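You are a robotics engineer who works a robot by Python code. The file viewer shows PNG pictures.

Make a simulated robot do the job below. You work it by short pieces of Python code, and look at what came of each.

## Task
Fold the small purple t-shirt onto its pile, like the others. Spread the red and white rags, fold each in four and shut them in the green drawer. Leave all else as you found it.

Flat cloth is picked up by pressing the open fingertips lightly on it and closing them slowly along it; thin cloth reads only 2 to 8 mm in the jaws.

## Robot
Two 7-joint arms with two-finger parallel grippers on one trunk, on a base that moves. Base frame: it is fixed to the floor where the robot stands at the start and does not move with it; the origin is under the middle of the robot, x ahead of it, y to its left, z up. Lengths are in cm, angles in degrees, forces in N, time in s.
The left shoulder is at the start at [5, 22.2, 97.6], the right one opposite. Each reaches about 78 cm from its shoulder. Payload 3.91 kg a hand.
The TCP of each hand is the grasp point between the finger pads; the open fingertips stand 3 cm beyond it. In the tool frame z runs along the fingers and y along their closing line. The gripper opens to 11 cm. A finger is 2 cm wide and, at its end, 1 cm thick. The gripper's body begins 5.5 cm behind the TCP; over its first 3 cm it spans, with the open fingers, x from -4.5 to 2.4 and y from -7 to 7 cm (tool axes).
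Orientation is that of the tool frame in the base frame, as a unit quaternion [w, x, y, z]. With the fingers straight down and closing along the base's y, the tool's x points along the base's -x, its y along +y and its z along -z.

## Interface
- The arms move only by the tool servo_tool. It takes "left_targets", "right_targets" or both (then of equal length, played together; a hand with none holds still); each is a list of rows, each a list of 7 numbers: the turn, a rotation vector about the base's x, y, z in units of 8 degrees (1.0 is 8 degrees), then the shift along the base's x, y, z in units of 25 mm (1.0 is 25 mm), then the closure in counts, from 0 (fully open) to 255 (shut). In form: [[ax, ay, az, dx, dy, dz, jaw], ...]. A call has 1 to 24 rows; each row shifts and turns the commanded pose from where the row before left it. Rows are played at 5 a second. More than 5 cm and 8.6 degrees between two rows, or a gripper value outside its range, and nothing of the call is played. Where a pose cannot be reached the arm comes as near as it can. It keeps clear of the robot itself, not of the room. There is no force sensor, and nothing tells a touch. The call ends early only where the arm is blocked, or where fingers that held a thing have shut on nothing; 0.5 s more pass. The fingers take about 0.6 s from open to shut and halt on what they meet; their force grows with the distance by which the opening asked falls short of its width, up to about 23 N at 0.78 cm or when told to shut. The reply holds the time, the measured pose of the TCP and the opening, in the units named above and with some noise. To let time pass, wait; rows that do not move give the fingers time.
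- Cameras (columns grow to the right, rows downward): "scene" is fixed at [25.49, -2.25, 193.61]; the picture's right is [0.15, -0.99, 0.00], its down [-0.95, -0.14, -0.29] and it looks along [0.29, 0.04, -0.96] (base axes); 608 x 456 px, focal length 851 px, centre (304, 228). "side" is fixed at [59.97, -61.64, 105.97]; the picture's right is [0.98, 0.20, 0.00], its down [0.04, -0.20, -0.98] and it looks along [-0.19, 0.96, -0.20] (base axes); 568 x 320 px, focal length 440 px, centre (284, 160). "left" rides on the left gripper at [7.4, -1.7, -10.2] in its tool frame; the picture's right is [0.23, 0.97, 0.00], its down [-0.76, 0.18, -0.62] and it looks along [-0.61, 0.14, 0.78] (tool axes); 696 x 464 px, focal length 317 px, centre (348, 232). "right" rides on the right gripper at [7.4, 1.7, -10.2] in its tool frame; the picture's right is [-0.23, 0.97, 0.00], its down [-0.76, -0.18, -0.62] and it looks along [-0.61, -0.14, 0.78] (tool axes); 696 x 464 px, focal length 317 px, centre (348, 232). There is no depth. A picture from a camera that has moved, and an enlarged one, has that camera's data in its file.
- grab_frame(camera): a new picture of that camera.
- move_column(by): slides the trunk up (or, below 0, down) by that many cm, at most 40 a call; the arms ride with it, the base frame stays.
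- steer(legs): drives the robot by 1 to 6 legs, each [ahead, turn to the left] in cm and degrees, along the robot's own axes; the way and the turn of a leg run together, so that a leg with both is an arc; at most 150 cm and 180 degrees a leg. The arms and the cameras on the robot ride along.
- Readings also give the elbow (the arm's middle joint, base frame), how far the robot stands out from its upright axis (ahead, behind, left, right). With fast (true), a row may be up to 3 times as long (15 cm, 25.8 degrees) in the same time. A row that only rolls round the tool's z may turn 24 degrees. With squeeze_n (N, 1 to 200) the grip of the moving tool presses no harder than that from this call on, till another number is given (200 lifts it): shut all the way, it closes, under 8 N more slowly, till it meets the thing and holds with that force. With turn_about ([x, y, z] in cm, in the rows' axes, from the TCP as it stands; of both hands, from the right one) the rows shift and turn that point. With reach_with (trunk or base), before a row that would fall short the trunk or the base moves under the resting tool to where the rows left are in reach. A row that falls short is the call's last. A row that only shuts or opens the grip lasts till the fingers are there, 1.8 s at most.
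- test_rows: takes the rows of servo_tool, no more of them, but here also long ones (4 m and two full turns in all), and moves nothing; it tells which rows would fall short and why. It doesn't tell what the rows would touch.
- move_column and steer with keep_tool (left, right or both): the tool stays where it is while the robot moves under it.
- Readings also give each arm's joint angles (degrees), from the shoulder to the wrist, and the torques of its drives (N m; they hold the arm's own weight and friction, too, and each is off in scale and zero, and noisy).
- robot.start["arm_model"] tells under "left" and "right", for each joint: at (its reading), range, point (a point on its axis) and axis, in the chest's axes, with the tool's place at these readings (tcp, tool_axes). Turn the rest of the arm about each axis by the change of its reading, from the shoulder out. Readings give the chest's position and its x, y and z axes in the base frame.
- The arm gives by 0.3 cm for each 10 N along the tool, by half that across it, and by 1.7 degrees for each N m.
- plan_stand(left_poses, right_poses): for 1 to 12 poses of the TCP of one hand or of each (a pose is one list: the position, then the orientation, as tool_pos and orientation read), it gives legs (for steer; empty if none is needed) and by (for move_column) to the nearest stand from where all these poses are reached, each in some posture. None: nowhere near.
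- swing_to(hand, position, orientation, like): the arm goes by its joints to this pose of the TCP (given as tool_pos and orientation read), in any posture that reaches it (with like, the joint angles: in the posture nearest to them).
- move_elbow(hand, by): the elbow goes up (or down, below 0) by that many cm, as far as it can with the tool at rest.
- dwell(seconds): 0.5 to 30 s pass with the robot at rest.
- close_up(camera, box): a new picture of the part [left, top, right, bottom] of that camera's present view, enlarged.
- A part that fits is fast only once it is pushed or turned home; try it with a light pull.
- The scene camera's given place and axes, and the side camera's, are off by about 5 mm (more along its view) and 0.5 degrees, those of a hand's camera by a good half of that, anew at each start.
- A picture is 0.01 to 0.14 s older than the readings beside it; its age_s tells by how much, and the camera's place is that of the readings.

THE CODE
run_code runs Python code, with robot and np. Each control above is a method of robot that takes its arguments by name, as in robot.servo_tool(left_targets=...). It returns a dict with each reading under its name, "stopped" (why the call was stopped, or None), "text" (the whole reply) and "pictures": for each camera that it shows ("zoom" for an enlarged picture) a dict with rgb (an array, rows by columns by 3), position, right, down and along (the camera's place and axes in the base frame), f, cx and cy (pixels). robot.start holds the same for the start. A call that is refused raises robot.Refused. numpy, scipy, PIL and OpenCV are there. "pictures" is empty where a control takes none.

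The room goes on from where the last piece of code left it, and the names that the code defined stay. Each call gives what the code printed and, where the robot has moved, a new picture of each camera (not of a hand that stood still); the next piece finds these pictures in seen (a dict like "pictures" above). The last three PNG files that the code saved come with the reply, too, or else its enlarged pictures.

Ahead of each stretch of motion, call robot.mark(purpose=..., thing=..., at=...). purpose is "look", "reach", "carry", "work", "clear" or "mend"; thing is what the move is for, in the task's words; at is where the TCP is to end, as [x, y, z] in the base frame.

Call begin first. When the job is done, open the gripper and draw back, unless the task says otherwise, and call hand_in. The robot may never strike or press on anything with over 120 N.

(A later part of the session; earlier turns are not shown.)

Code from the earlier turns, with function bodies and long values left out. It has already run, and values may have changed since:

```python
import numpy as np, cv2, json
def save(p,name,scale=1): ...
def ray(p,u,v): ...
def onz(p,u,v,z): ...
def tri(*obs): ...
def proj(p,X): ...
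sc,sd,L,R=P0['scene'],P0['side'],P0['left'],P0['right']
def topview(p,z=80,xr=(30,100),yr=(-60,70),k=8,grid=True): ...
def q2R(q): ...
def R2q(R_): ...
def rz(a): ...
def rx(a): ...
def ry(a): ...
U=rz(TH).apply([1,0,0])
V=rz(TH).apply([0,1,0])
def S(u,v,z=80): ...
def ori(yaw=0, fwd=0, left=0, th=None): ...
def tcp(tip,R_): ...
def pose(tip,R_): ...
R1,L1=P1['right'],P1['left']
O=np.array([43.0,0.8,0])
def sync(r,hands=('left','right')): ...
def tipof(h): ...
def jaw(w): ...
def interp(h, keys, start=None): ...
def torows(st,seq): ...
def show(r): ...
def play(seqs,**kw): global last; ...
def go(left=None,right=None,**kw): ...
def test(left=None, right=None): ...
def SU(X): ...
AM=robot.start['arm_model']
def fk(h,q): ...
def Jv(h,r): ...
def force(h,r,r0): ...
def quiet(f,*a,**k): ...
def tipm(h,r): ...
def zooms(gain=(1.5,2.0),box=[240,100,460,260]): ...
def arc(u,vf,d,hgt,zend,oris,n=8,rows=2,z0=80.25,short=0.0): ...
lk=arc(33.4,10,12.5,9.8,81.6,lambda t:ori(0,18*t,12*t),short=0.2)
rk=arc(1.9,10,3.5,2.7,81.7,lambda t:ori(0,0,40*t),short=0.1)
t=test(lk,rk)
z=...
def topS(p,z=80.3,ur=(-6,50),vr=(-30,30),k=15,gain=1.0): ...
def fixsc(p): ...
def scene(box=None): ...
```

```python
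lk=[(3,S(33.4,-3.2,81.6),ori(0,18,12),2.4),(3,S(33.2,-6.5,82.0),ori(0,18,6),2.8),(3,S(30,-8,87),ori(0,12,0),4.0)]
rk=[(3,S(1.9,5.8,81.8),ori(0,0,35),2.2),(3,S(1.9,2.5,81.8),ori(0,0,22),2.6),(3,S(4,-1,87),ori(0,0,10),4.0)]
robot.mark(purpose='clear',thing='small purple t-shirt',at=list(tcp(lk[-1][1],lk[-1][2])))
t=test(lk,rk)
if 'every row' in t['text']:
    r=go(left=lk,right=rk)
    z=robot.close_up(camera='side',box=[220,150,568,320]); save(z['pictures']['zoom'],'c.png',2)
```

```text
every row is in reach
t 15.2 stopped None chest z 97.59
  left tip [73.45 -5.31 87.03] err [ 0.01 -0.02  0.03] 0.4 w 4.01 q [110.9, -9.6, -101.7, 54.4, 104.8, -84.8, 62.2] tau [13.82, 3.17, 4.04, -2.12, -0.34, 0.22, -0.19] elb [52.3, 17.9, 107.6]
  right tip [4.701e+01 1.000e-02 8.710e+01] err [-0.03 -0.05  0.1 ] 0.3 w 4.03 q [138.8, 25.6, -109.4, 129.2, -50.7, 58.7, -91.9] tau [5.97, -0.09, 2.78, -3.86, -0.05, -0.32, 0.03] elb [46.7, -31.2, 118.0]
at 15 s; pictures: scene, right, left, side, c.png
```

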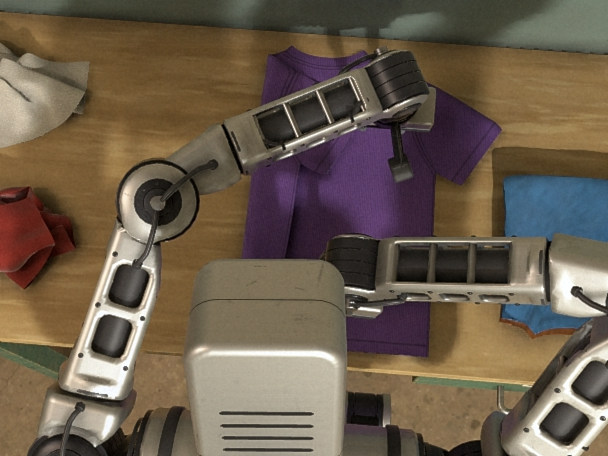

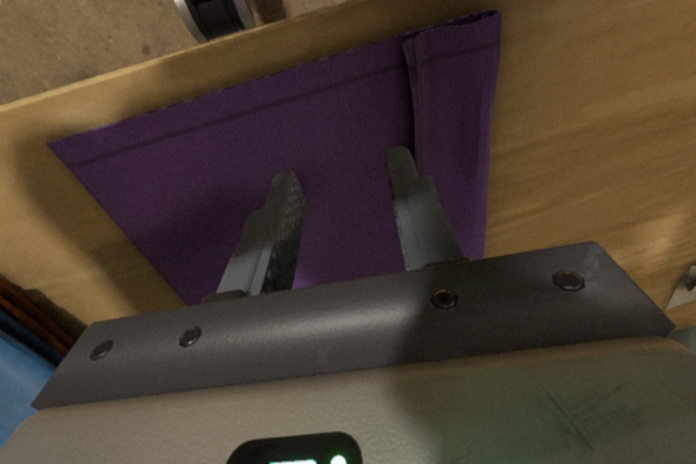

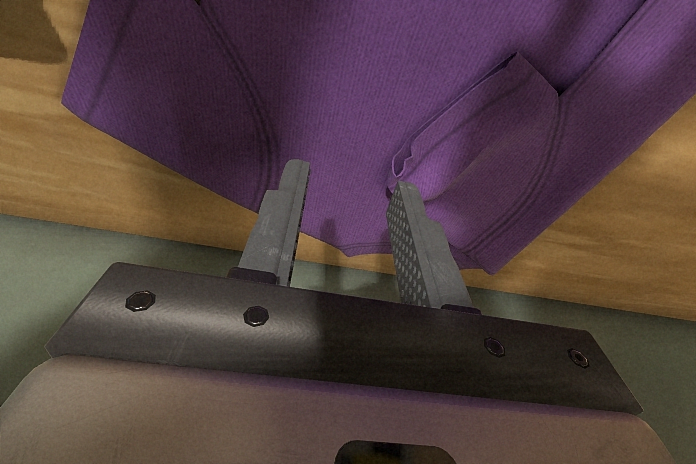

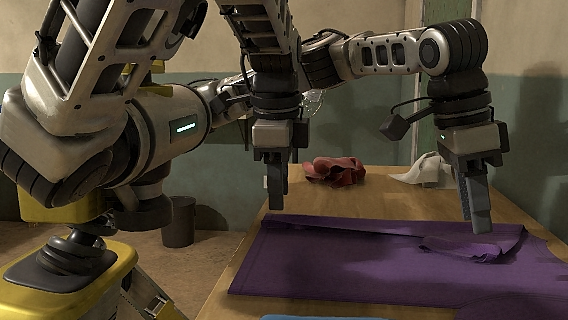

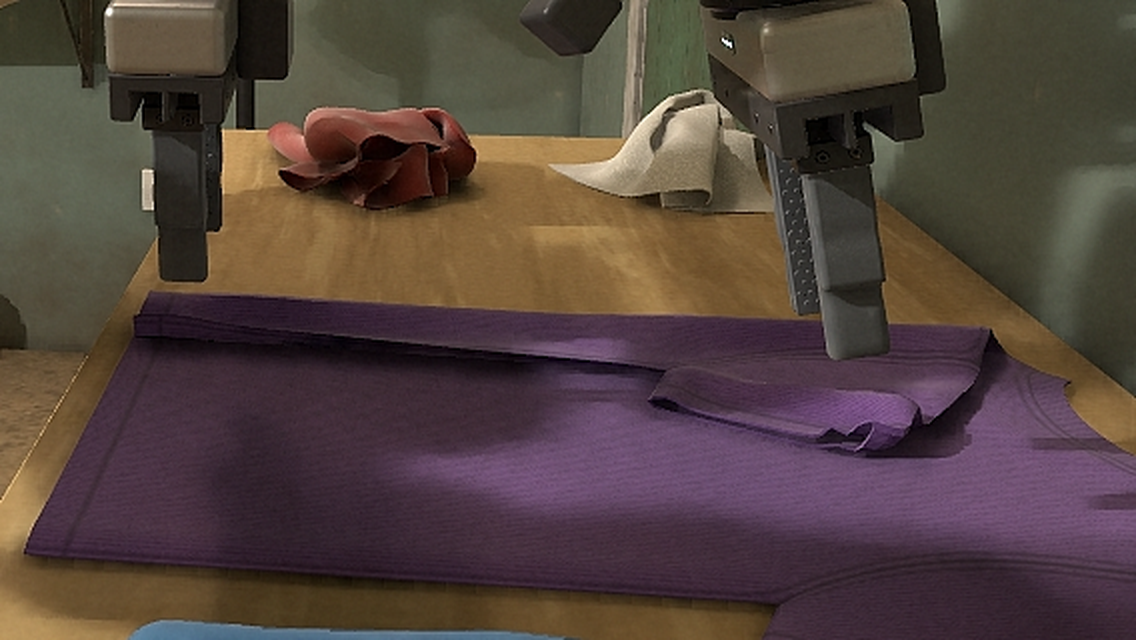

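```python
print('hemR',SU(onz(seen['right'],48,144,80.3)),'hem fold',SU(onz(seen['right'],499,11,81)),'flap edge',SU(onz(seen['right'],402,42,81)))
print('sleeveR',SU(onz(seen['left'],62,103,80.3)))
lk0=[(4,S(22,-5,90),ori(0,5,0),4.0),(6,S(4,-12,87),ori(0,0,0),4.0),(3,S(1.9,-14.9,81.5),ori(0,0),4.0)]
rk0=[(5,S(10,-19,90),ori(0,0,0),4.6),(6,S(31,-24,86),ori(0,0),4.6),(2,S(33.2,-23.8,81.5),ori(0,0),4.6)]
rk=arc(33.2,-9.4,-12.3,9.8,82.2,lambda t:ori(0,18*t,-12*t),short=0.2,n=4)
lk=arc(1.9,-9.4,-3.7,2.7,81.7,lambda t:ori(0,0,-38*t),short=0.1,n=4)
test(lk0+lk,rk0+rk)
```

```text
hemR [ -0.28 -16.63  80.3 ] hem fold [-0.34  9.73 81.  ] flap edge [-0.24  4.16 81.  ]
sleeveR [ 33.92 -25.76  80.3 ]
every row is in reach
at 15 s; pictures: scene, side
```

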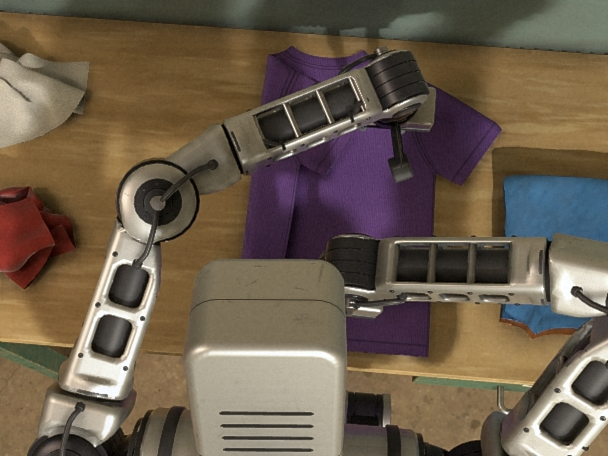

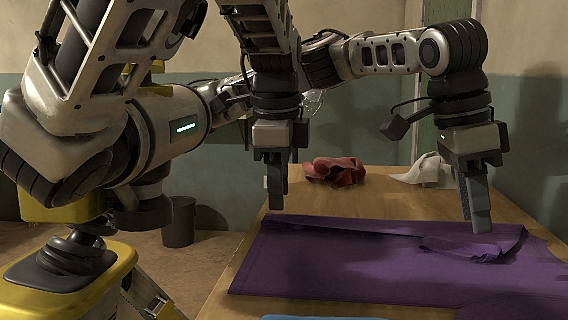

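```python
lk0=[(5,S(20,-2,90),ori(0,5,0),4.0),(5,S(6,-6,88),ori(0,0,0),4.0),(4,S(1.9,-14.6,84),ori(0,0),4.0),(2,S(1.9,-15.2,81.3),ori(0,0),4.0)]
rk0=[(7,S(11,-23,90),ori(0,0,0),4.6),(6,S(30,-24.5,86),ori(0,0),4.6),(3,S(33.3,-24.0,81.3),ori(0,0),4.6)]
robot.mark(purpose='reach',thing='small purple t-shirt, right sleeve and hem corner',at=list(tcp(S(33.3,-24,80),ori())))
r=go(left=lk0,right=rk0)
```

```text
t 19.0 stopped None chest z 97.63
  left tip [ 45.86 -14.26  81.3 ] err [ 0.02 -0.02  0.  ] 0.2 w 4.01 q [116.4, -18.2, -96.2, 92.4, 115.3, -75.5, 106.0] tau [8.73, 5.01, 5.18, -1.62, -0.23, 0.19, -0.11] elb [50.2, 13.5, 109.7]
  right tip [ 77.71 -21.05  81.29] err [-0.02  0.   -0.01] 0.2 w 4.63 q [113.1, 33.1, -121.2, 68.4, -65.2, 81.4, -152.0] tau [11.55, -1.06, 3.72, -2.46, 0.05, -0.08, 0.05] elb [52.5, -34.5, 106.8]
at 19 s; pictures: scene, right, left, side
```

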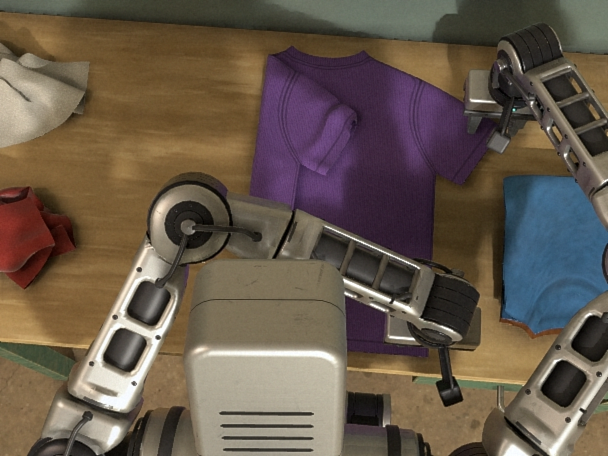

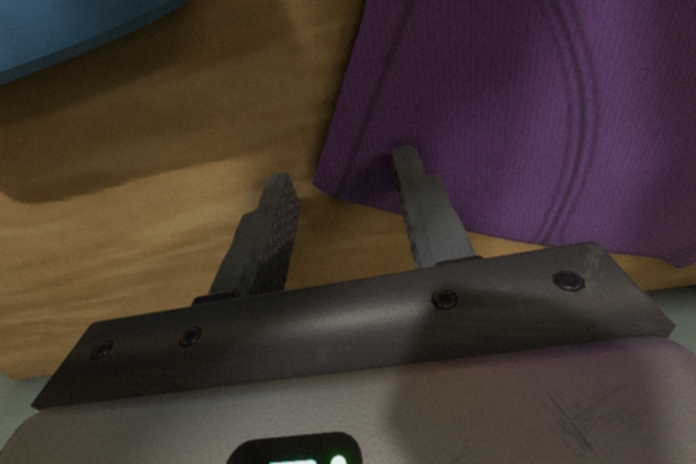

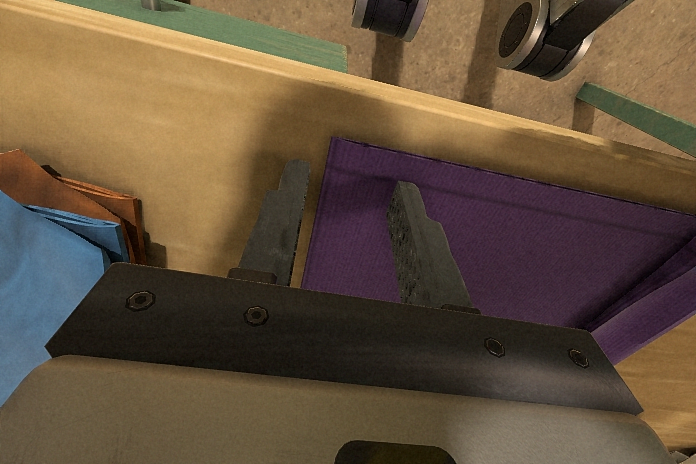

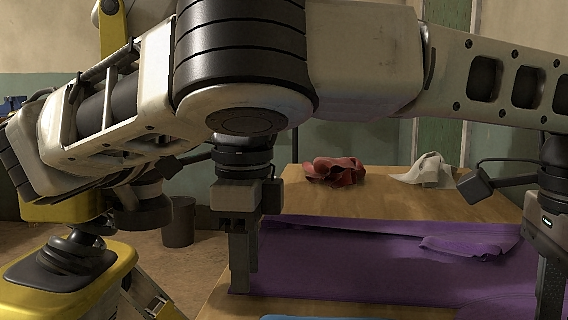

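```python
a=SU(onz(seen['right'],313,183,80.4)); b=SU(onz(seen['left'],332,136,80.3)); print(a,b)
vs_,vh_=a[1],b[1]
# outer pad 0.6 outside the edge
cs=vs_-0.6+2.3; ch=vh_-0.7+2.0; us_=a[0]-0.5; uh_=b[0]+2.1
print(us_,cs,uh_,ch)
robot.mark(purpose='work',thing='small purple t-shirt, pinch right sleeve and hem',at=list(tcp(S(us_,cs+2.2,79.95),ori())))
r=go(right=[(2,S(us_,cs,80.4),None,None),(2,S(us_,cs,79.9),None,None),(1,None,None,None),(8,S(us_,cs+2.1,79.95),None,0.6),(2,None,None,0)],
     left=[(2,S(uh_,ch,80.4),None,None),(2,S(uh_,ch,79.9),None,None),(1,None,None,None),(8,S(uh_,ch+1.8,79.95),None,0.6),(2,None,None,0)])
zooms()
```

```text
[ 33.33 -25.8   80.4 ] [  0.11 -16.36  80.3 ]
32.83 -24.1 2.21 -15.059999999999999
t 27.5 stopped None chest z 97.59
  left tip [ 46.05 -12.35  80.21] err [ 0.   -0.06  0.26] 0.3 w 0.38 q [116.6, -15.1, -98.3, 97.2, 114.6, -72.8, 107.0] tau [7.83, 3.26, 3.8, -0.89, 0.09, -0.04, -0.15] elb [50.6, 15.0, 110.0]
  right tip [ 77.19 -19.13  80.22] err [ 0.04 -0.02  0.27] 0.1 w 0.36 q [113.0, 31.5, -122.2, 70.7, -64.8, 79.0, -148.8] tau [9.91, -1.23, 3.11, -2.36, 0.2, -0.21, -0.02] elb [52.8, -33.8, 106.9]
at 28 s; pictures: scene, right, left, side, a.png, b.png
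```

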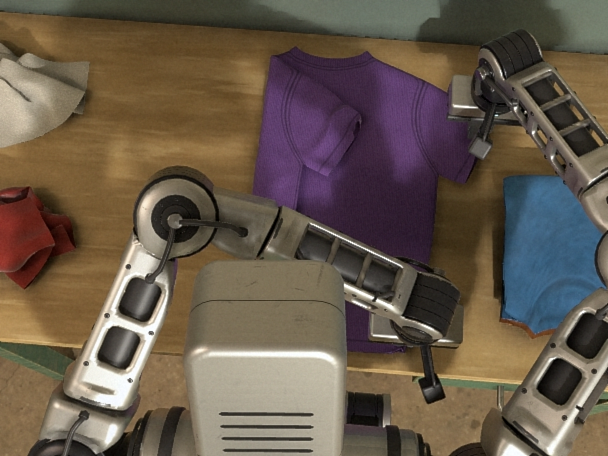

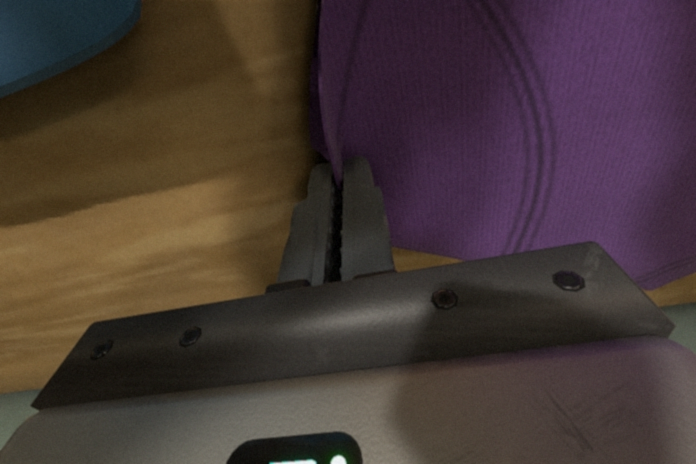

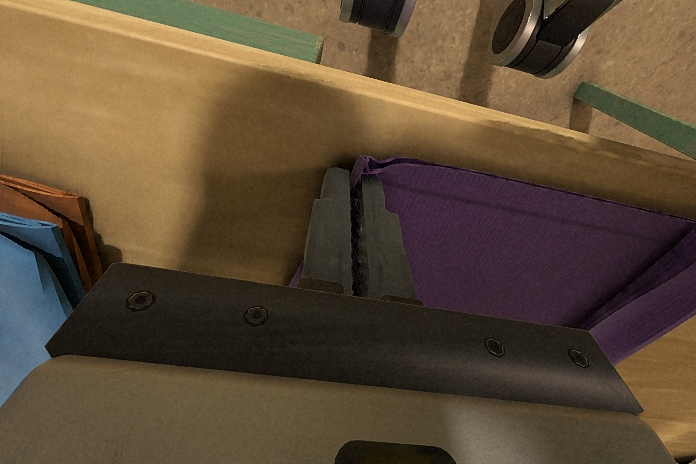

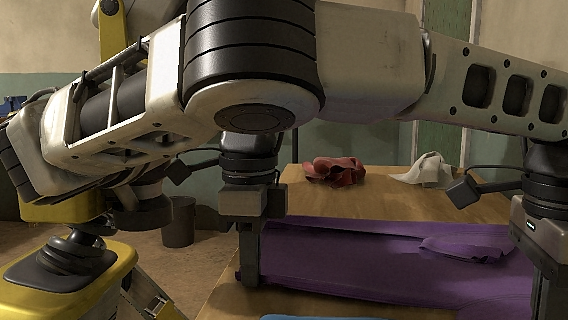

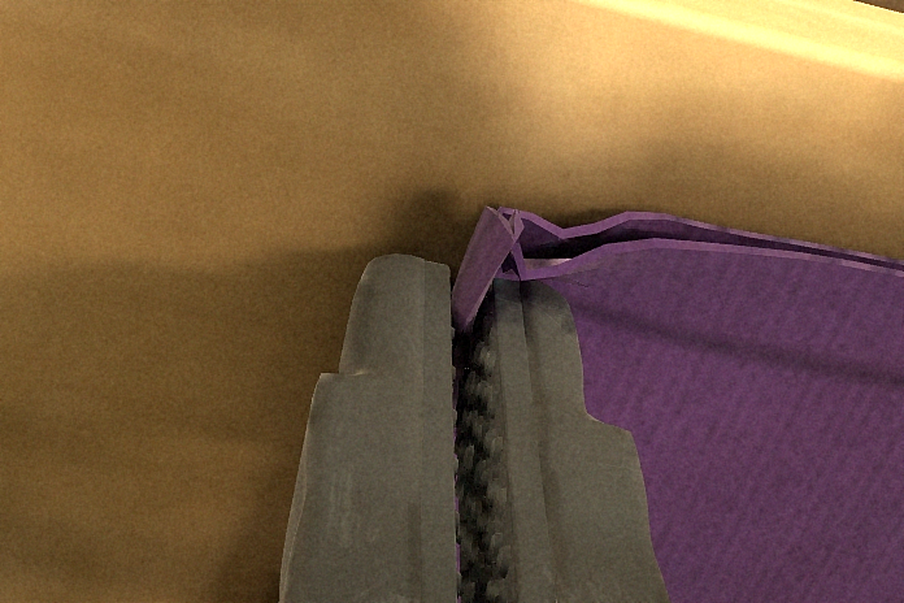

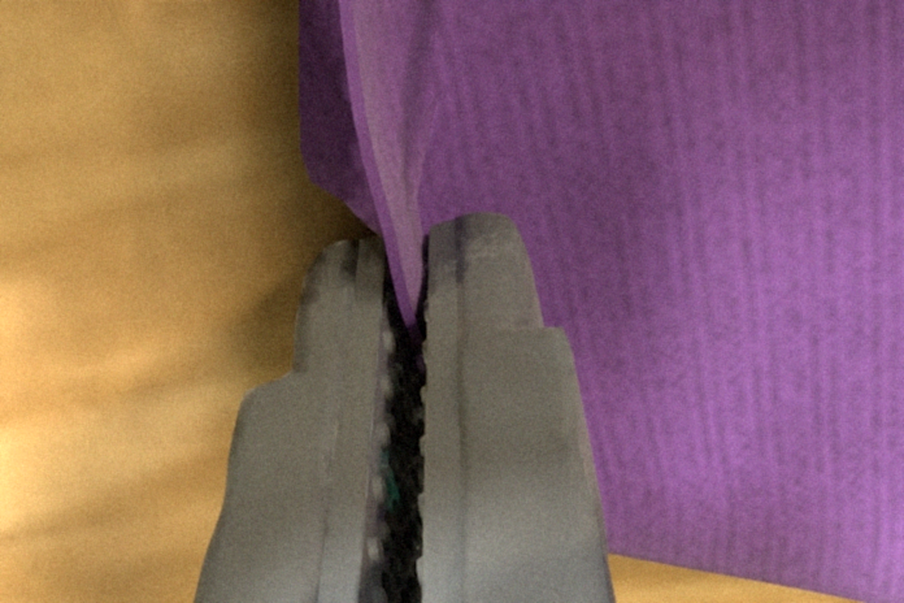

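```python
rk=arc(32.83,-10.15,-11.85,9.3,82.7,lambda t:ori(0,18*t,-12*t),short=0.3)
lk=arc(2.21,-9.9,-3.36,2.7,81.7,lambda t:ori(0,0,-38*t),short=0.1)
robot.mark(purpose='work',thing='small purple t-shirt, fold right side in',at=list(tcp(rk[-1][1],rk[-1][2])))
t=test(lk,rk)
if 'every row' in t['text']:
    r=go(left=lk,right=rk)
    zooms(box=[180,40,520,280])
    save(topS(scene([130,20,530,380]),80.6,gain=1.3),'c.png')
```

```text
every row is in reach
t 31.1 stopped None chest z 97.58
  left tip [45.64 -5.67 81.68] err [ 0.02  0.01 -0.01] 0.1 w 0.36 q [108.5, 24.4, -101.7, 136.6, 80.8, -40.4, 119.6] tau [9.3, 1.1, 5.21, -0.95, -0.29, 0.6, -0.19] elb [50.6, 35.19, 106.0]
  right tip [75.73  4.27 82.69] err [ 0.04  0.01 -0.01] 0.3 w 0.36 q [117.1, -4.3, -121.7, 67.4, -73.0, 74.8, -117.8] tau [11.21, 2.14, 2.93, -3.76, -0.52, -0.05, 0.0] elb [53.9, -15.7, 110.1]
at 31 s; pictures: scene, right, left, side, a.png, b.png, c.png
```

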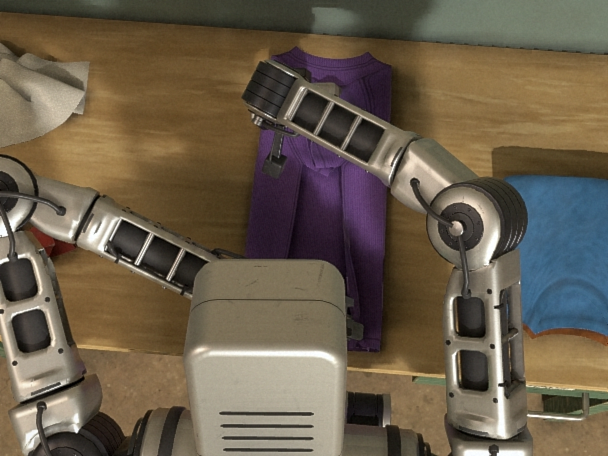

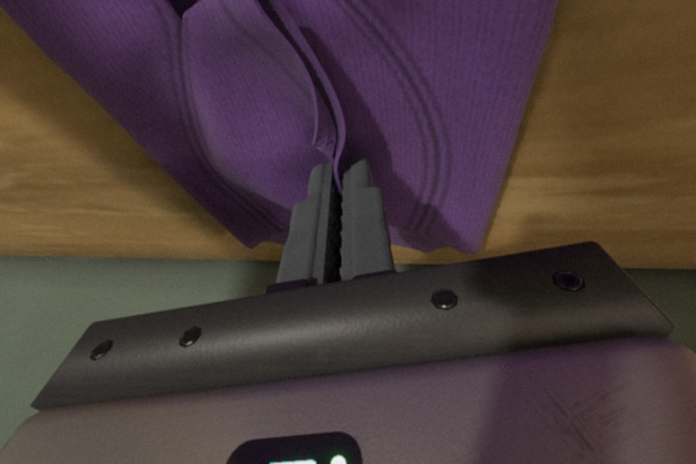

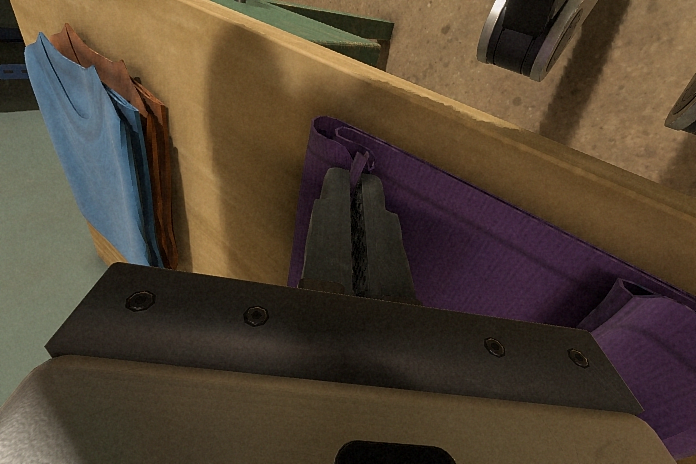

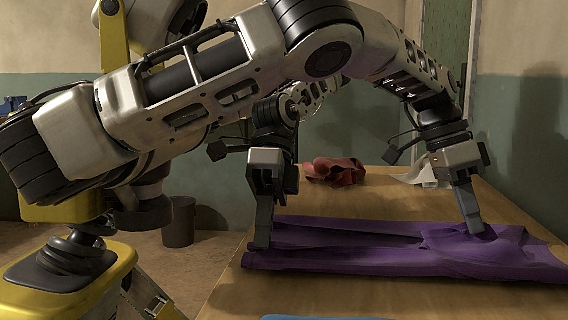

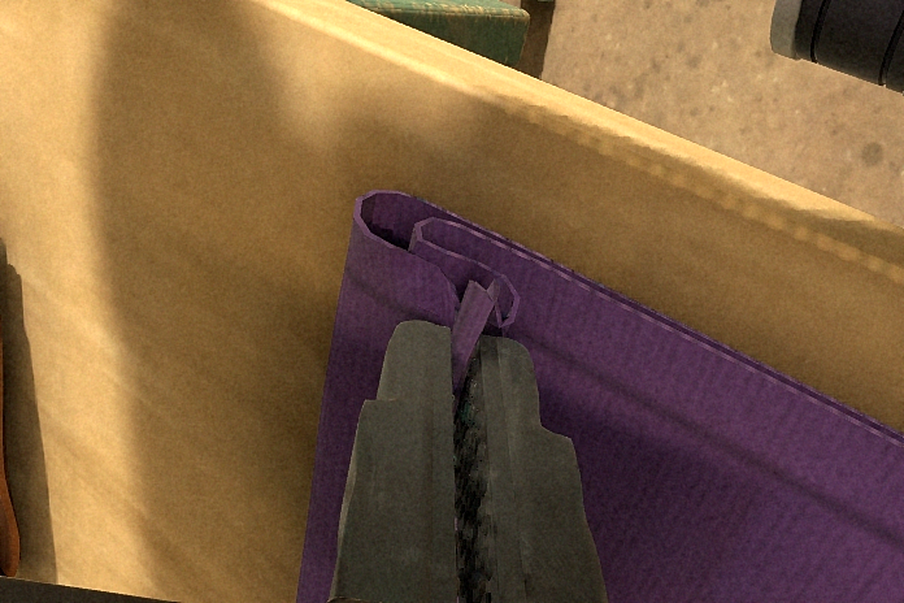

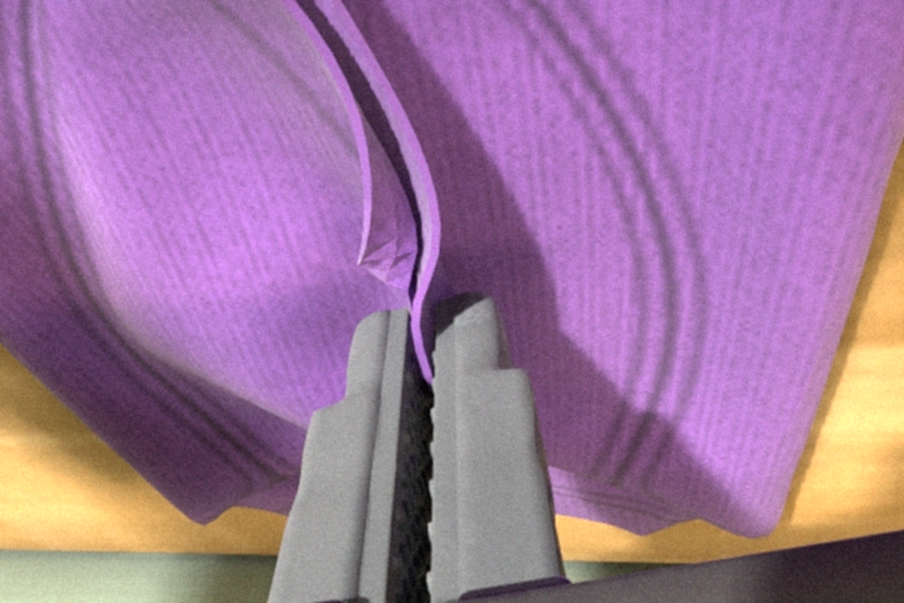

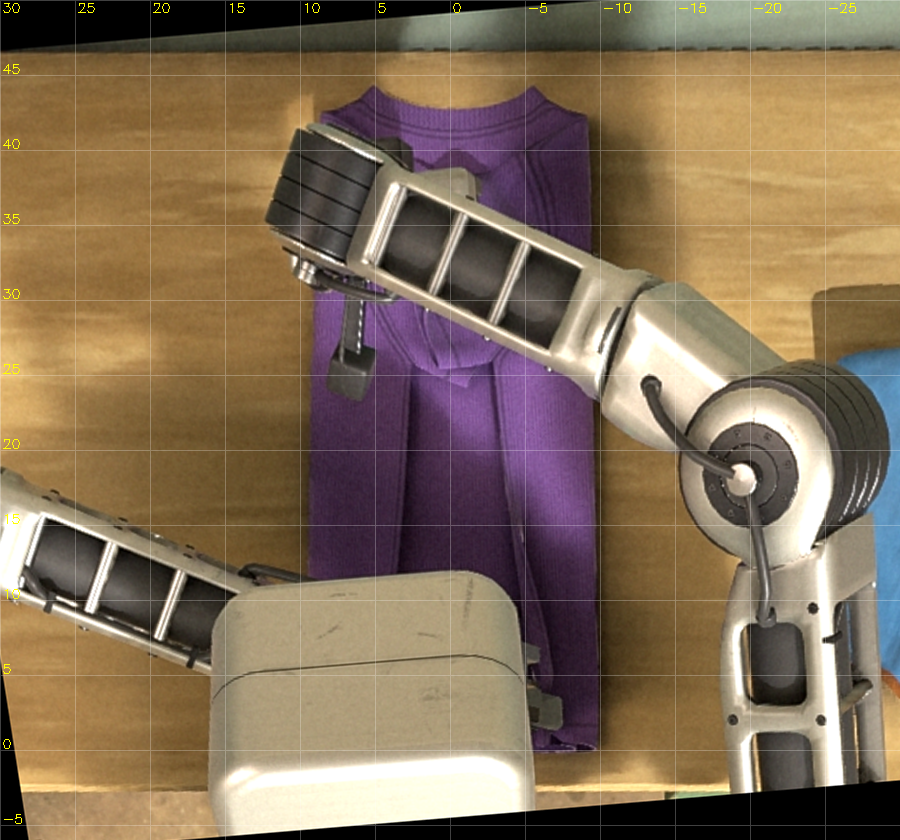

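```python
rk=[(3,S(32.8,2.4,82.8),ori(0,18,-12),2.4),(3,S(32.8,5.8,83.1),ori(0,18,-6),2.8),(3,S(32,4,88),ori(0,12,0),4.5)]
lk=[(3,S(2.2,-5.6,81.8),ori(0,0,-34),2.2),(3,S(2.2,-2.2,81.8),ori(0,0,-22),2.6),(3,S(4,2,87),ori(0,0,-10),4.5)]
robot.mark(purpose='clear',thing='small purple t-shirt',at=list(tcp(rk[-1][1],rk[-1][2])))
t=test(lk,rk)
if 'every row' in t['text']:
    r=go(left=lk,right=rk)
    z=robot.close_up(camera='side',box=[220,150,568,320]); save(z['pictures']['zoom'],'c.png',2)
for j4 in (2,10,20,30,40):
    q=list(AM['left']['at']);q[3]=j4;p,Rm,pts,axs=fk('left',q);print(j4,np.linalg.norm(pts[5]-pts[1]))
```

```text
every row is in reach
t 33.7 stopped None chest z 97.55
  left tip [46.85  3.11 87.01] err [-0.01  0.06  0.01] 0.1 w 4.46 q [123.3, 25.5, -94.8, 127.6, 118.5, -70.1, 98.6] tau [8.03, 0.82, 4.36, -2.24, -0.3, 0.43, -0.08] elb [47.2, 35.5, 112.6]
  right tip [74.72  6.78 88.07] err [ 0.06 -0.04  0.08] 0.5 w 4.46 q [118.3, -1.0, -113.5, 61.2, -63.3, 78.1, -124.2] tau [11.34, 1.77, 3.08, -3.79, -0.15, -0.09, -0.01] elb [53.7, -17.2, 110.9]
2 58.62280335198247
10 58.687140739801535
20 58.36569497980052
30 57.60017365769257
40 56.39640783356855
at 34 s; pictures: scene, right, left, side, c.png
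```

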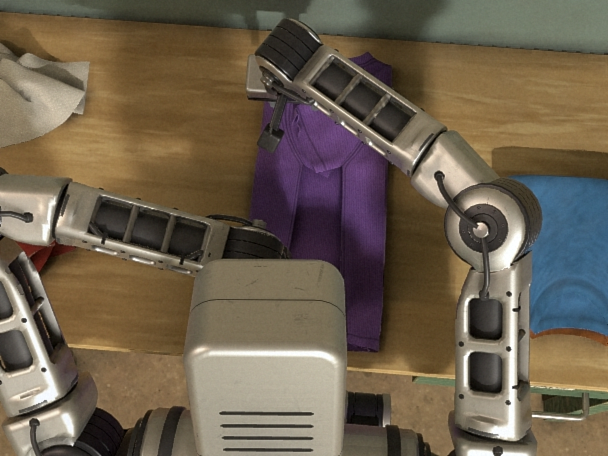

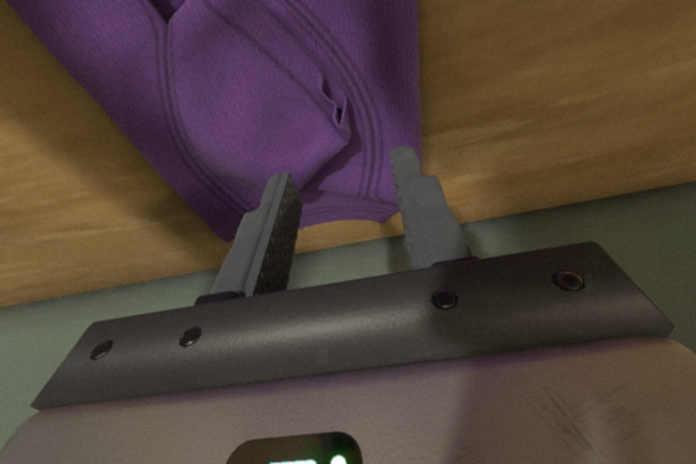

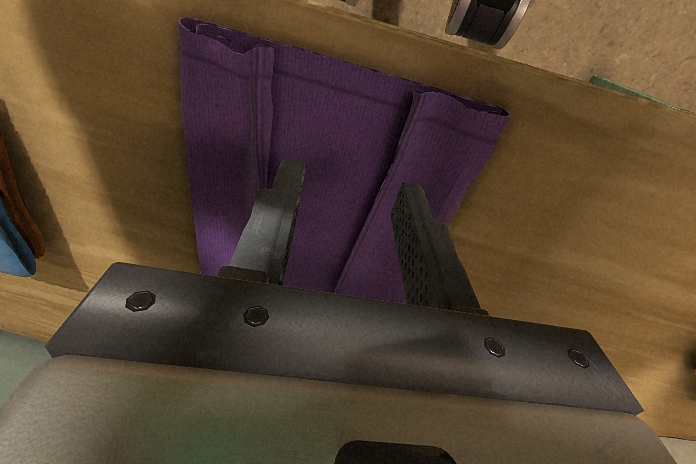

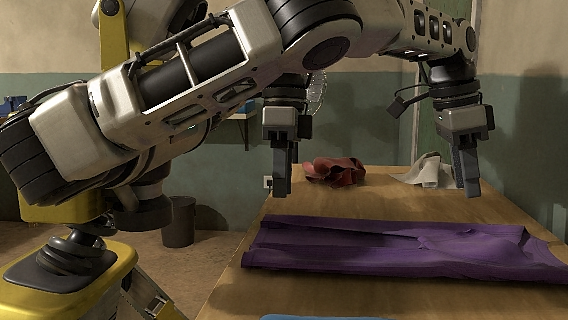

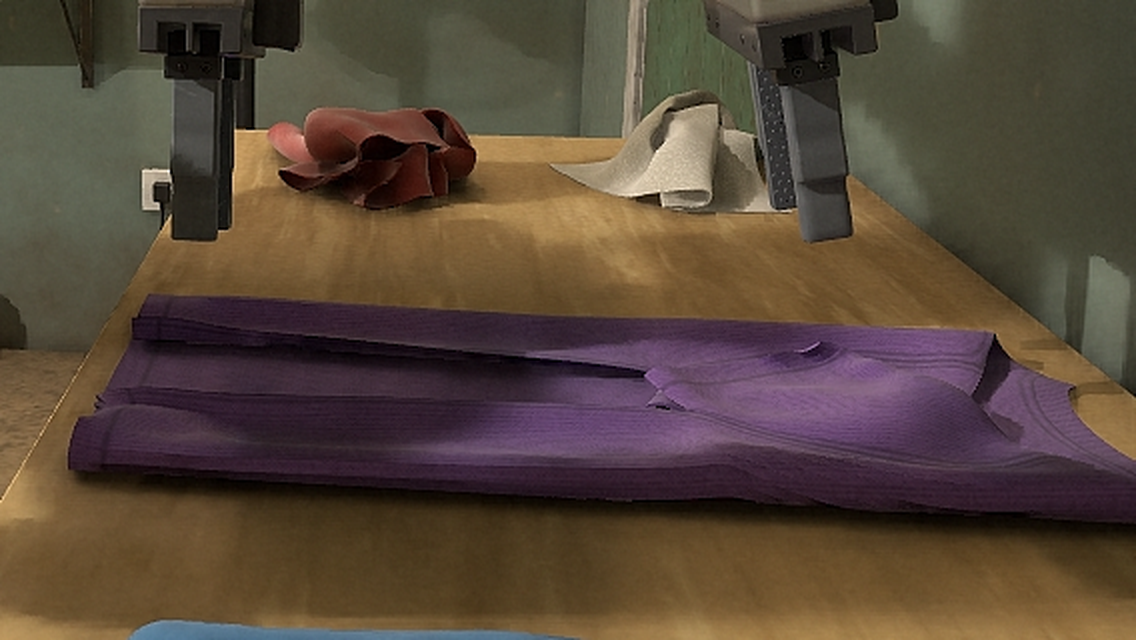

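```python
hist=[]
def keep(): hist.append({k:dict(v) for k,v in seen.items()})
keep()
save(np.clip(R1['rgb'][200:400,0:200]*2.5,0,255),'a.png',4)
save(np.clip(R['rgb'][230:464,0:200]*3.5,0,255),'b.png',4)
print(SU(onz(R1,0,247,0)),SU(onz(R1,24,265,0)))
print('hem',SU(onz(seen['left'],179,20,81)),SU(onz(seen['left'],510,114,81)))
for f in (5,0,-4):
    lp=[pose(S(41.5,7.2,80),ori(-90,f,-12))];rp=[pose(S(41.5,-7.2,80),ori(-90,f,12))]
    print(f,robot.plan_stand(left_poses=lp,right_poses=rp)['text'])
for f in (20,30,40):
    lp=[pose(S(4,7.2,83),ori(-90,f,-12))];rp=[pose(S(4,-7.2,83),ori(-90,f,12))]
    print(f,robot.plan_stand(left_poses=lp,right_poses=rp)['text'])
```

```text
[  62.99 -191.3     0.  ] [  75.52 -190.25    0.  ]
hem [ 0.42 -9.65 81.  ] [ 0.17  9.47 81.  ]
5 legs: [[0.0, -45.0], [10.61, 0.0], [0.0, 45.0]]
by: 0.0
0 legs: [[0.0, -45.0], [10.61, 0.0], [0.0, 45.0]]
by: 0.0
-4 legs: [[0.0, -45.0], [10.61, 0.0], [0.0, 45.0]]
by: 0.0
20 legs: []
by: -10.0
30 legs: [[-7.5, 0.0]]
by: -10.0
40 legs: [[-15.0, 0.0]]
by: 0.0
at 34 s; pictures: scene, side, a.png, b.png
```

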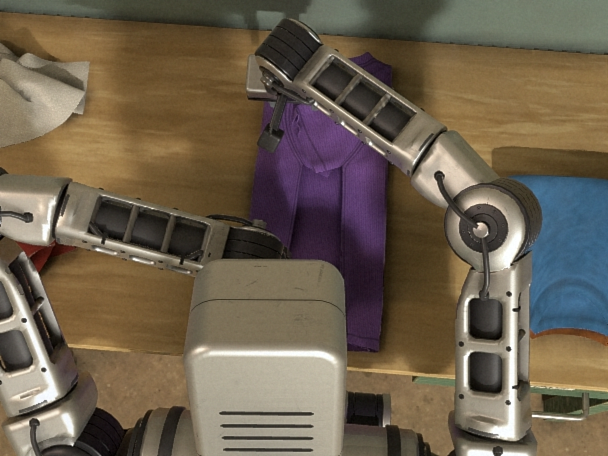

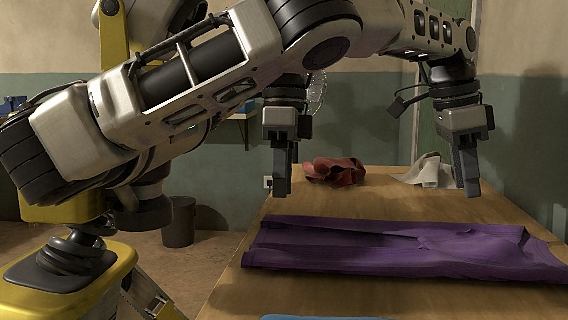

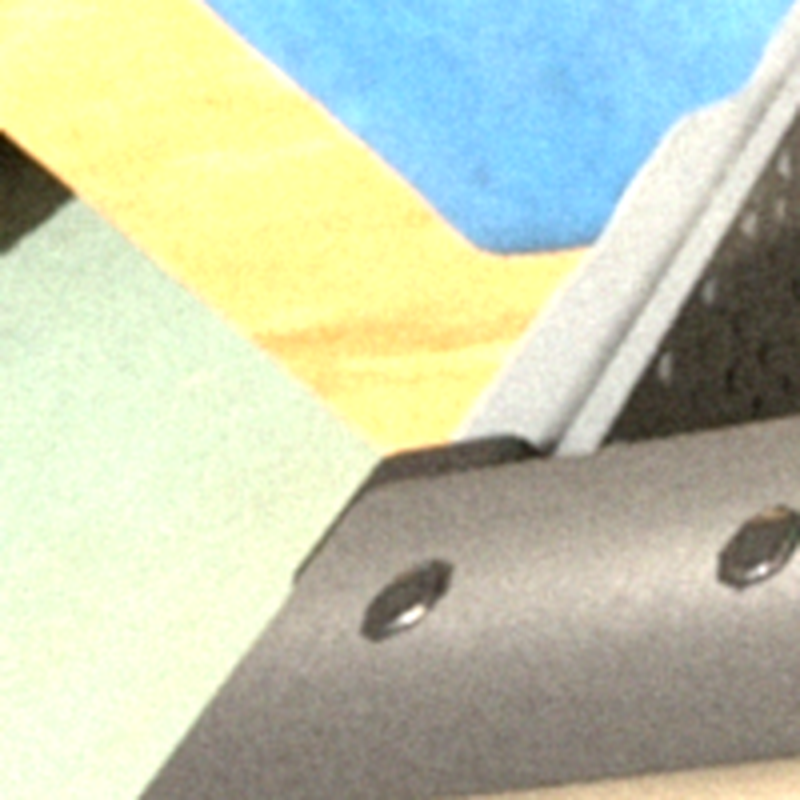

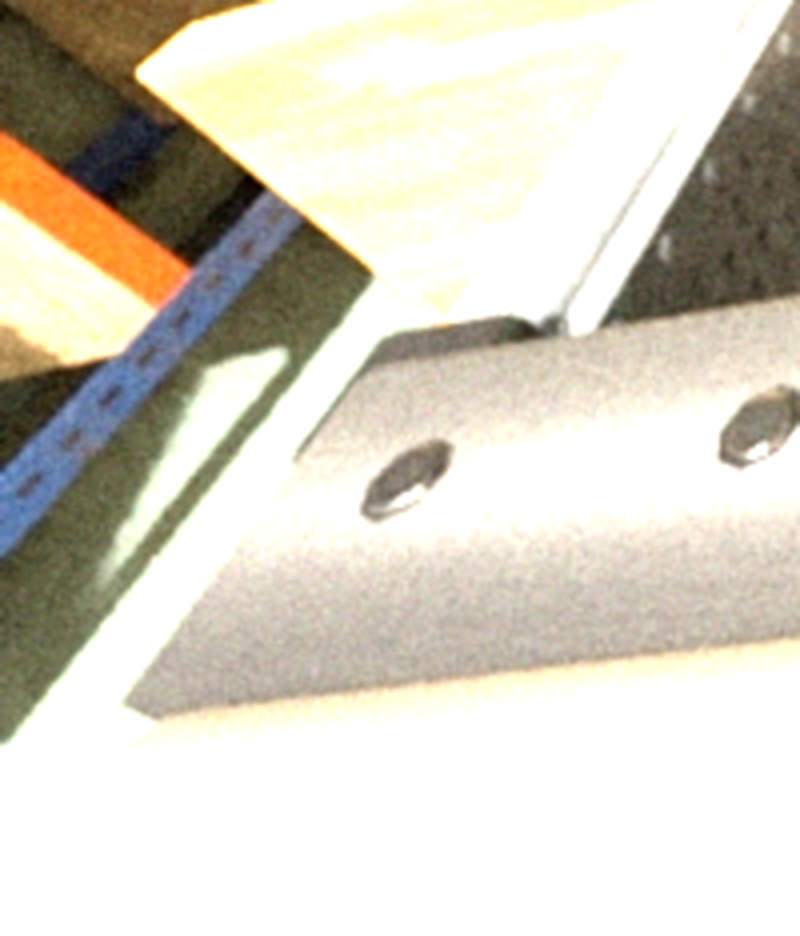

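```python
def wallview(p,u0,vr=(-35,45),zr=(72,100),k=8):
    zs=np.arange(zr[1],zr[0],-1/k); vs=np.arange(vr[1],vr[0],-1/k)
    A,B=np.meshgrid(zs,vs,indexing='ij')
    D=O+u0*U+B[...,None]*V+A[...,None]*np.array([0,0,1.])-p['position']
    Z=D@p['along']
    X=p['cx']+p['f']*(D@p['right'])/Z; Y=p['cy']+p['f']*(D@p['down'])/Z; X[Z<=0]=-10
    return cv2.remap(np.clip(p['rgb']*1.6,0,255).astype(np.uint8),(X-0.5).astype(np.float32),(Y-0.5).astype(np.float32),cv2.INTER_CUBIC)
H=hist[-1]
rows=[np.hstack([wallview(p,u0,vr=(-25,45),k=6) for u0 in (47,50,54)]) for p in (fixsc(H['scene']),H['side'],H['right'])]
save(np.vstack(rows),'a.png')
```

```text
at 34 s; pictures: a.png
```

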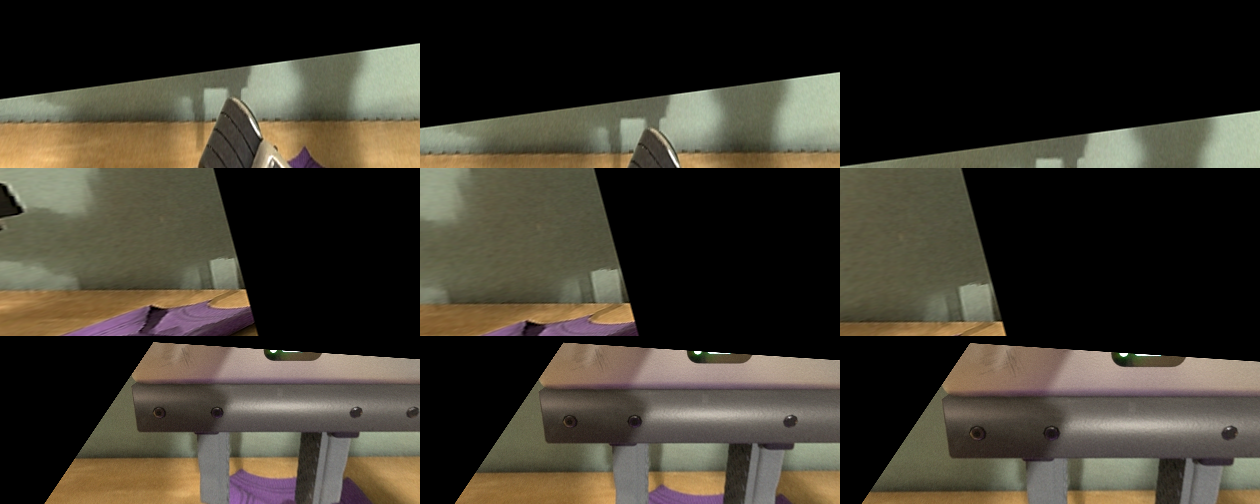

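```python
lk=[(8,S(7.5,0.3,85),ori(-62,0,0),4.5),(4,S(8,-0.1,81.2),ori(-90,0,0),4.5),(2,S(8,-0.1,80.08),ori(-90,0,0),4.5)]
rk=[(8,S(34,-5,88),ori(-55,6,6),4.5),(6,S(35.5,-7.3,87),ori(-90,0,12),4.5)]
lk2=[(8,S(2.5,-0.1,80.08),ori(-90,0,0),4.5)]
t=test(lk+lk2,rk+rk[-1:]*2)
if 'every row' in t['text']:
    robot.mark(purpose='reach',thing='small purple t-shirt, near the hem',at=list(tcp(lk[-1][1],lk[-1][2])))
    r=go(left=lk,right=rk)
    robot.mark(purpose='work',thing='small purple t-shirt, slide it off the wall',at=list(tcp(lk2[-1][1],lk2[-1][2])))
    r=go(left=lk2)
    z=robot.close_up(camera='side',box=[220,150,568,320]); save(z['pictures']['zoom'],'c.png',2)
```

```text
every row is in reach
t 36.9 stopped None chest z 97.57
  left tip [51.04  1.21 80.24] err [ 0.05 -0.    0.16] 0.2 w 4.46 q [106.1, 13.4, -94.9, 115.4, 103.8, -82.4, 10.6] tau [8.99, 0.8, 4.21, -0.62, -0.16, 0.26, -0.21] elb [52.6, 29.8, 105.6]
  right tip [78.97 -4.28 87.13] err [ 0.09 -0.03  0.13] 0.2 w 4.46 q [114.5, 12.2, -120.4, 51.2, -45.6, 81.2, -59.4] tau [11.65, -0.23, 2.94, -3.44, 0.31, -0.19, 0.0] elb [54.8, -24.1, 108.9]
t 38.9 stopped None chest z 97.56
  left tip [45.65  0.87 80.24] err [0.14 0.01 0.16] 0.3 w 4.46 q [107.3, 11.0, -92.8, 124.3, 104.3, -81.0, 22.0] tau [8.59, 0.67, 3.87, 0.08, 0.28, 0.31, -0.11] elb [52.6, 28.6, 106.3]
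  right tip [78.96 -4.28 87.11] err [ 0.08 -0.03  0.11] 0.3 w 4.46 q [114.6, 12.3, -120.5, 51.4, -45.6, 81.1, -59.5] tau [11.85, 0.08, 3.02, -3.52, 0.27, -0.19, -0.01] elb [54.8, -24.2, 108.9]
at 39 s; pictures: scene, right, left, side, c.png
```

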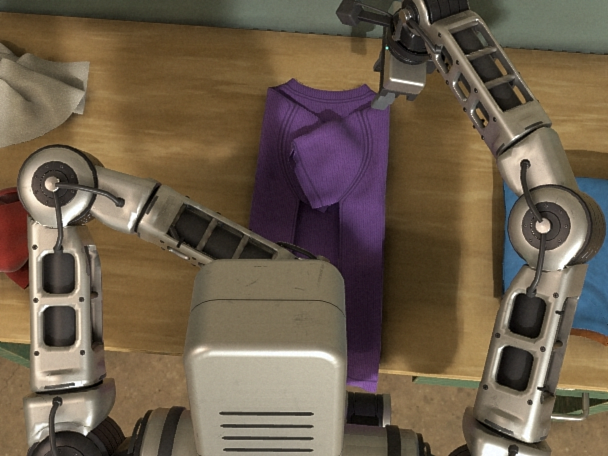

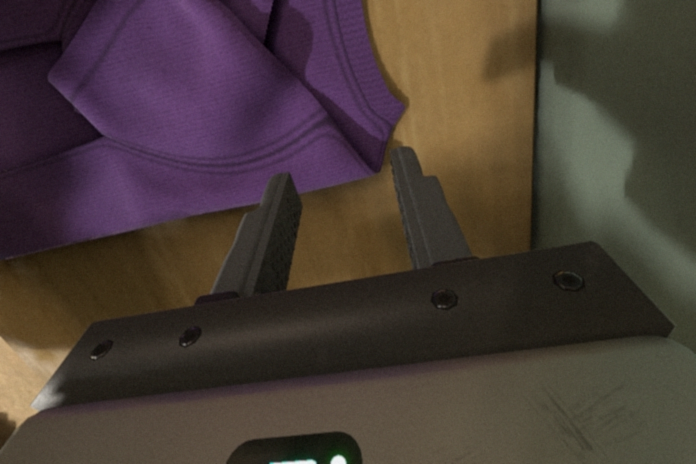

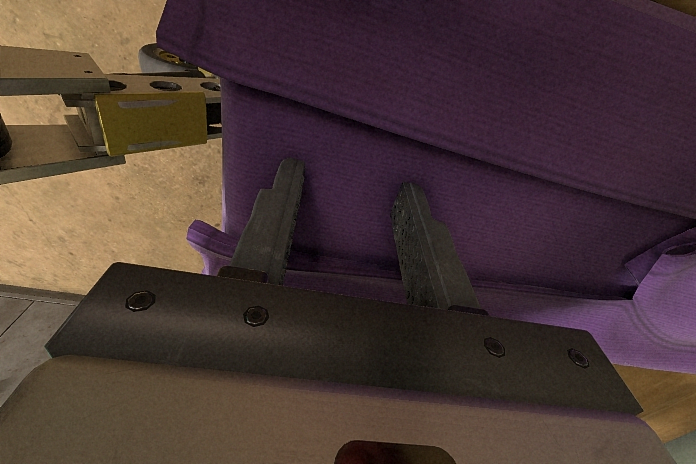

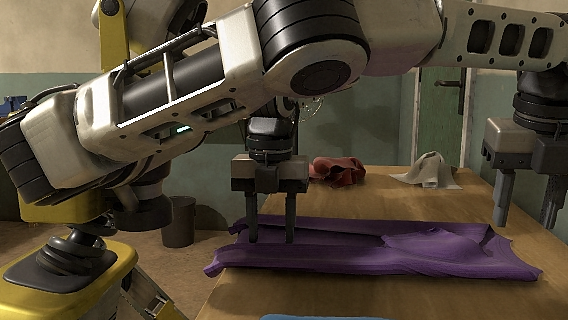

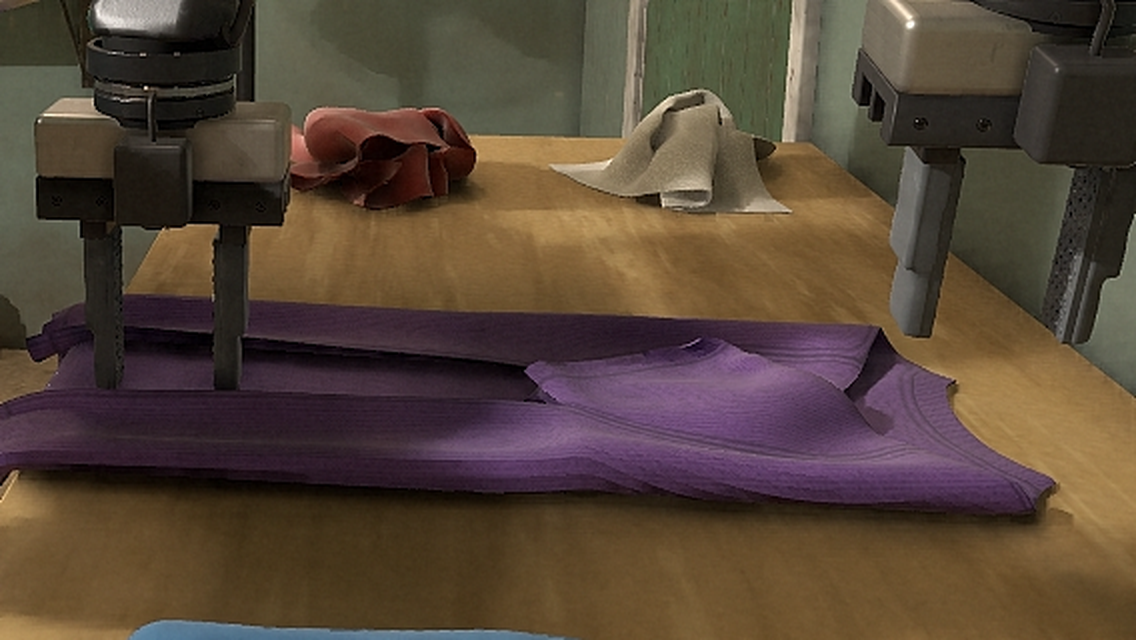

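```python
keep()
z=scene([230,50,430,230]); save(topS(z,80.5,ur=(18,46),vr=(-16,16),k=30,gain=1.4),'a.png')
p=seen['right']
for n,uv,zz in (('cornerR',(381,172),80.6),('neckR',(409,103),80.4)): print(n,SU(onz(p,*uv,zz)))
z=robot.close_up(camera='side',box=[190,205,290,290]); save(np.clip(z['pictures']['zoom']['rgb']*1.5,0,255),'b.png',1.6)
print(SU(onz(fixsc(seen['scene']),377,390,80)))
```

```text
cornerR [37.07 -9.02 80.6 ]
neckR [39.5  -5.14 80.4 ]
[-4.92 -9.78 80.  ]
at 39 s; pictures: a.png, b.png
```

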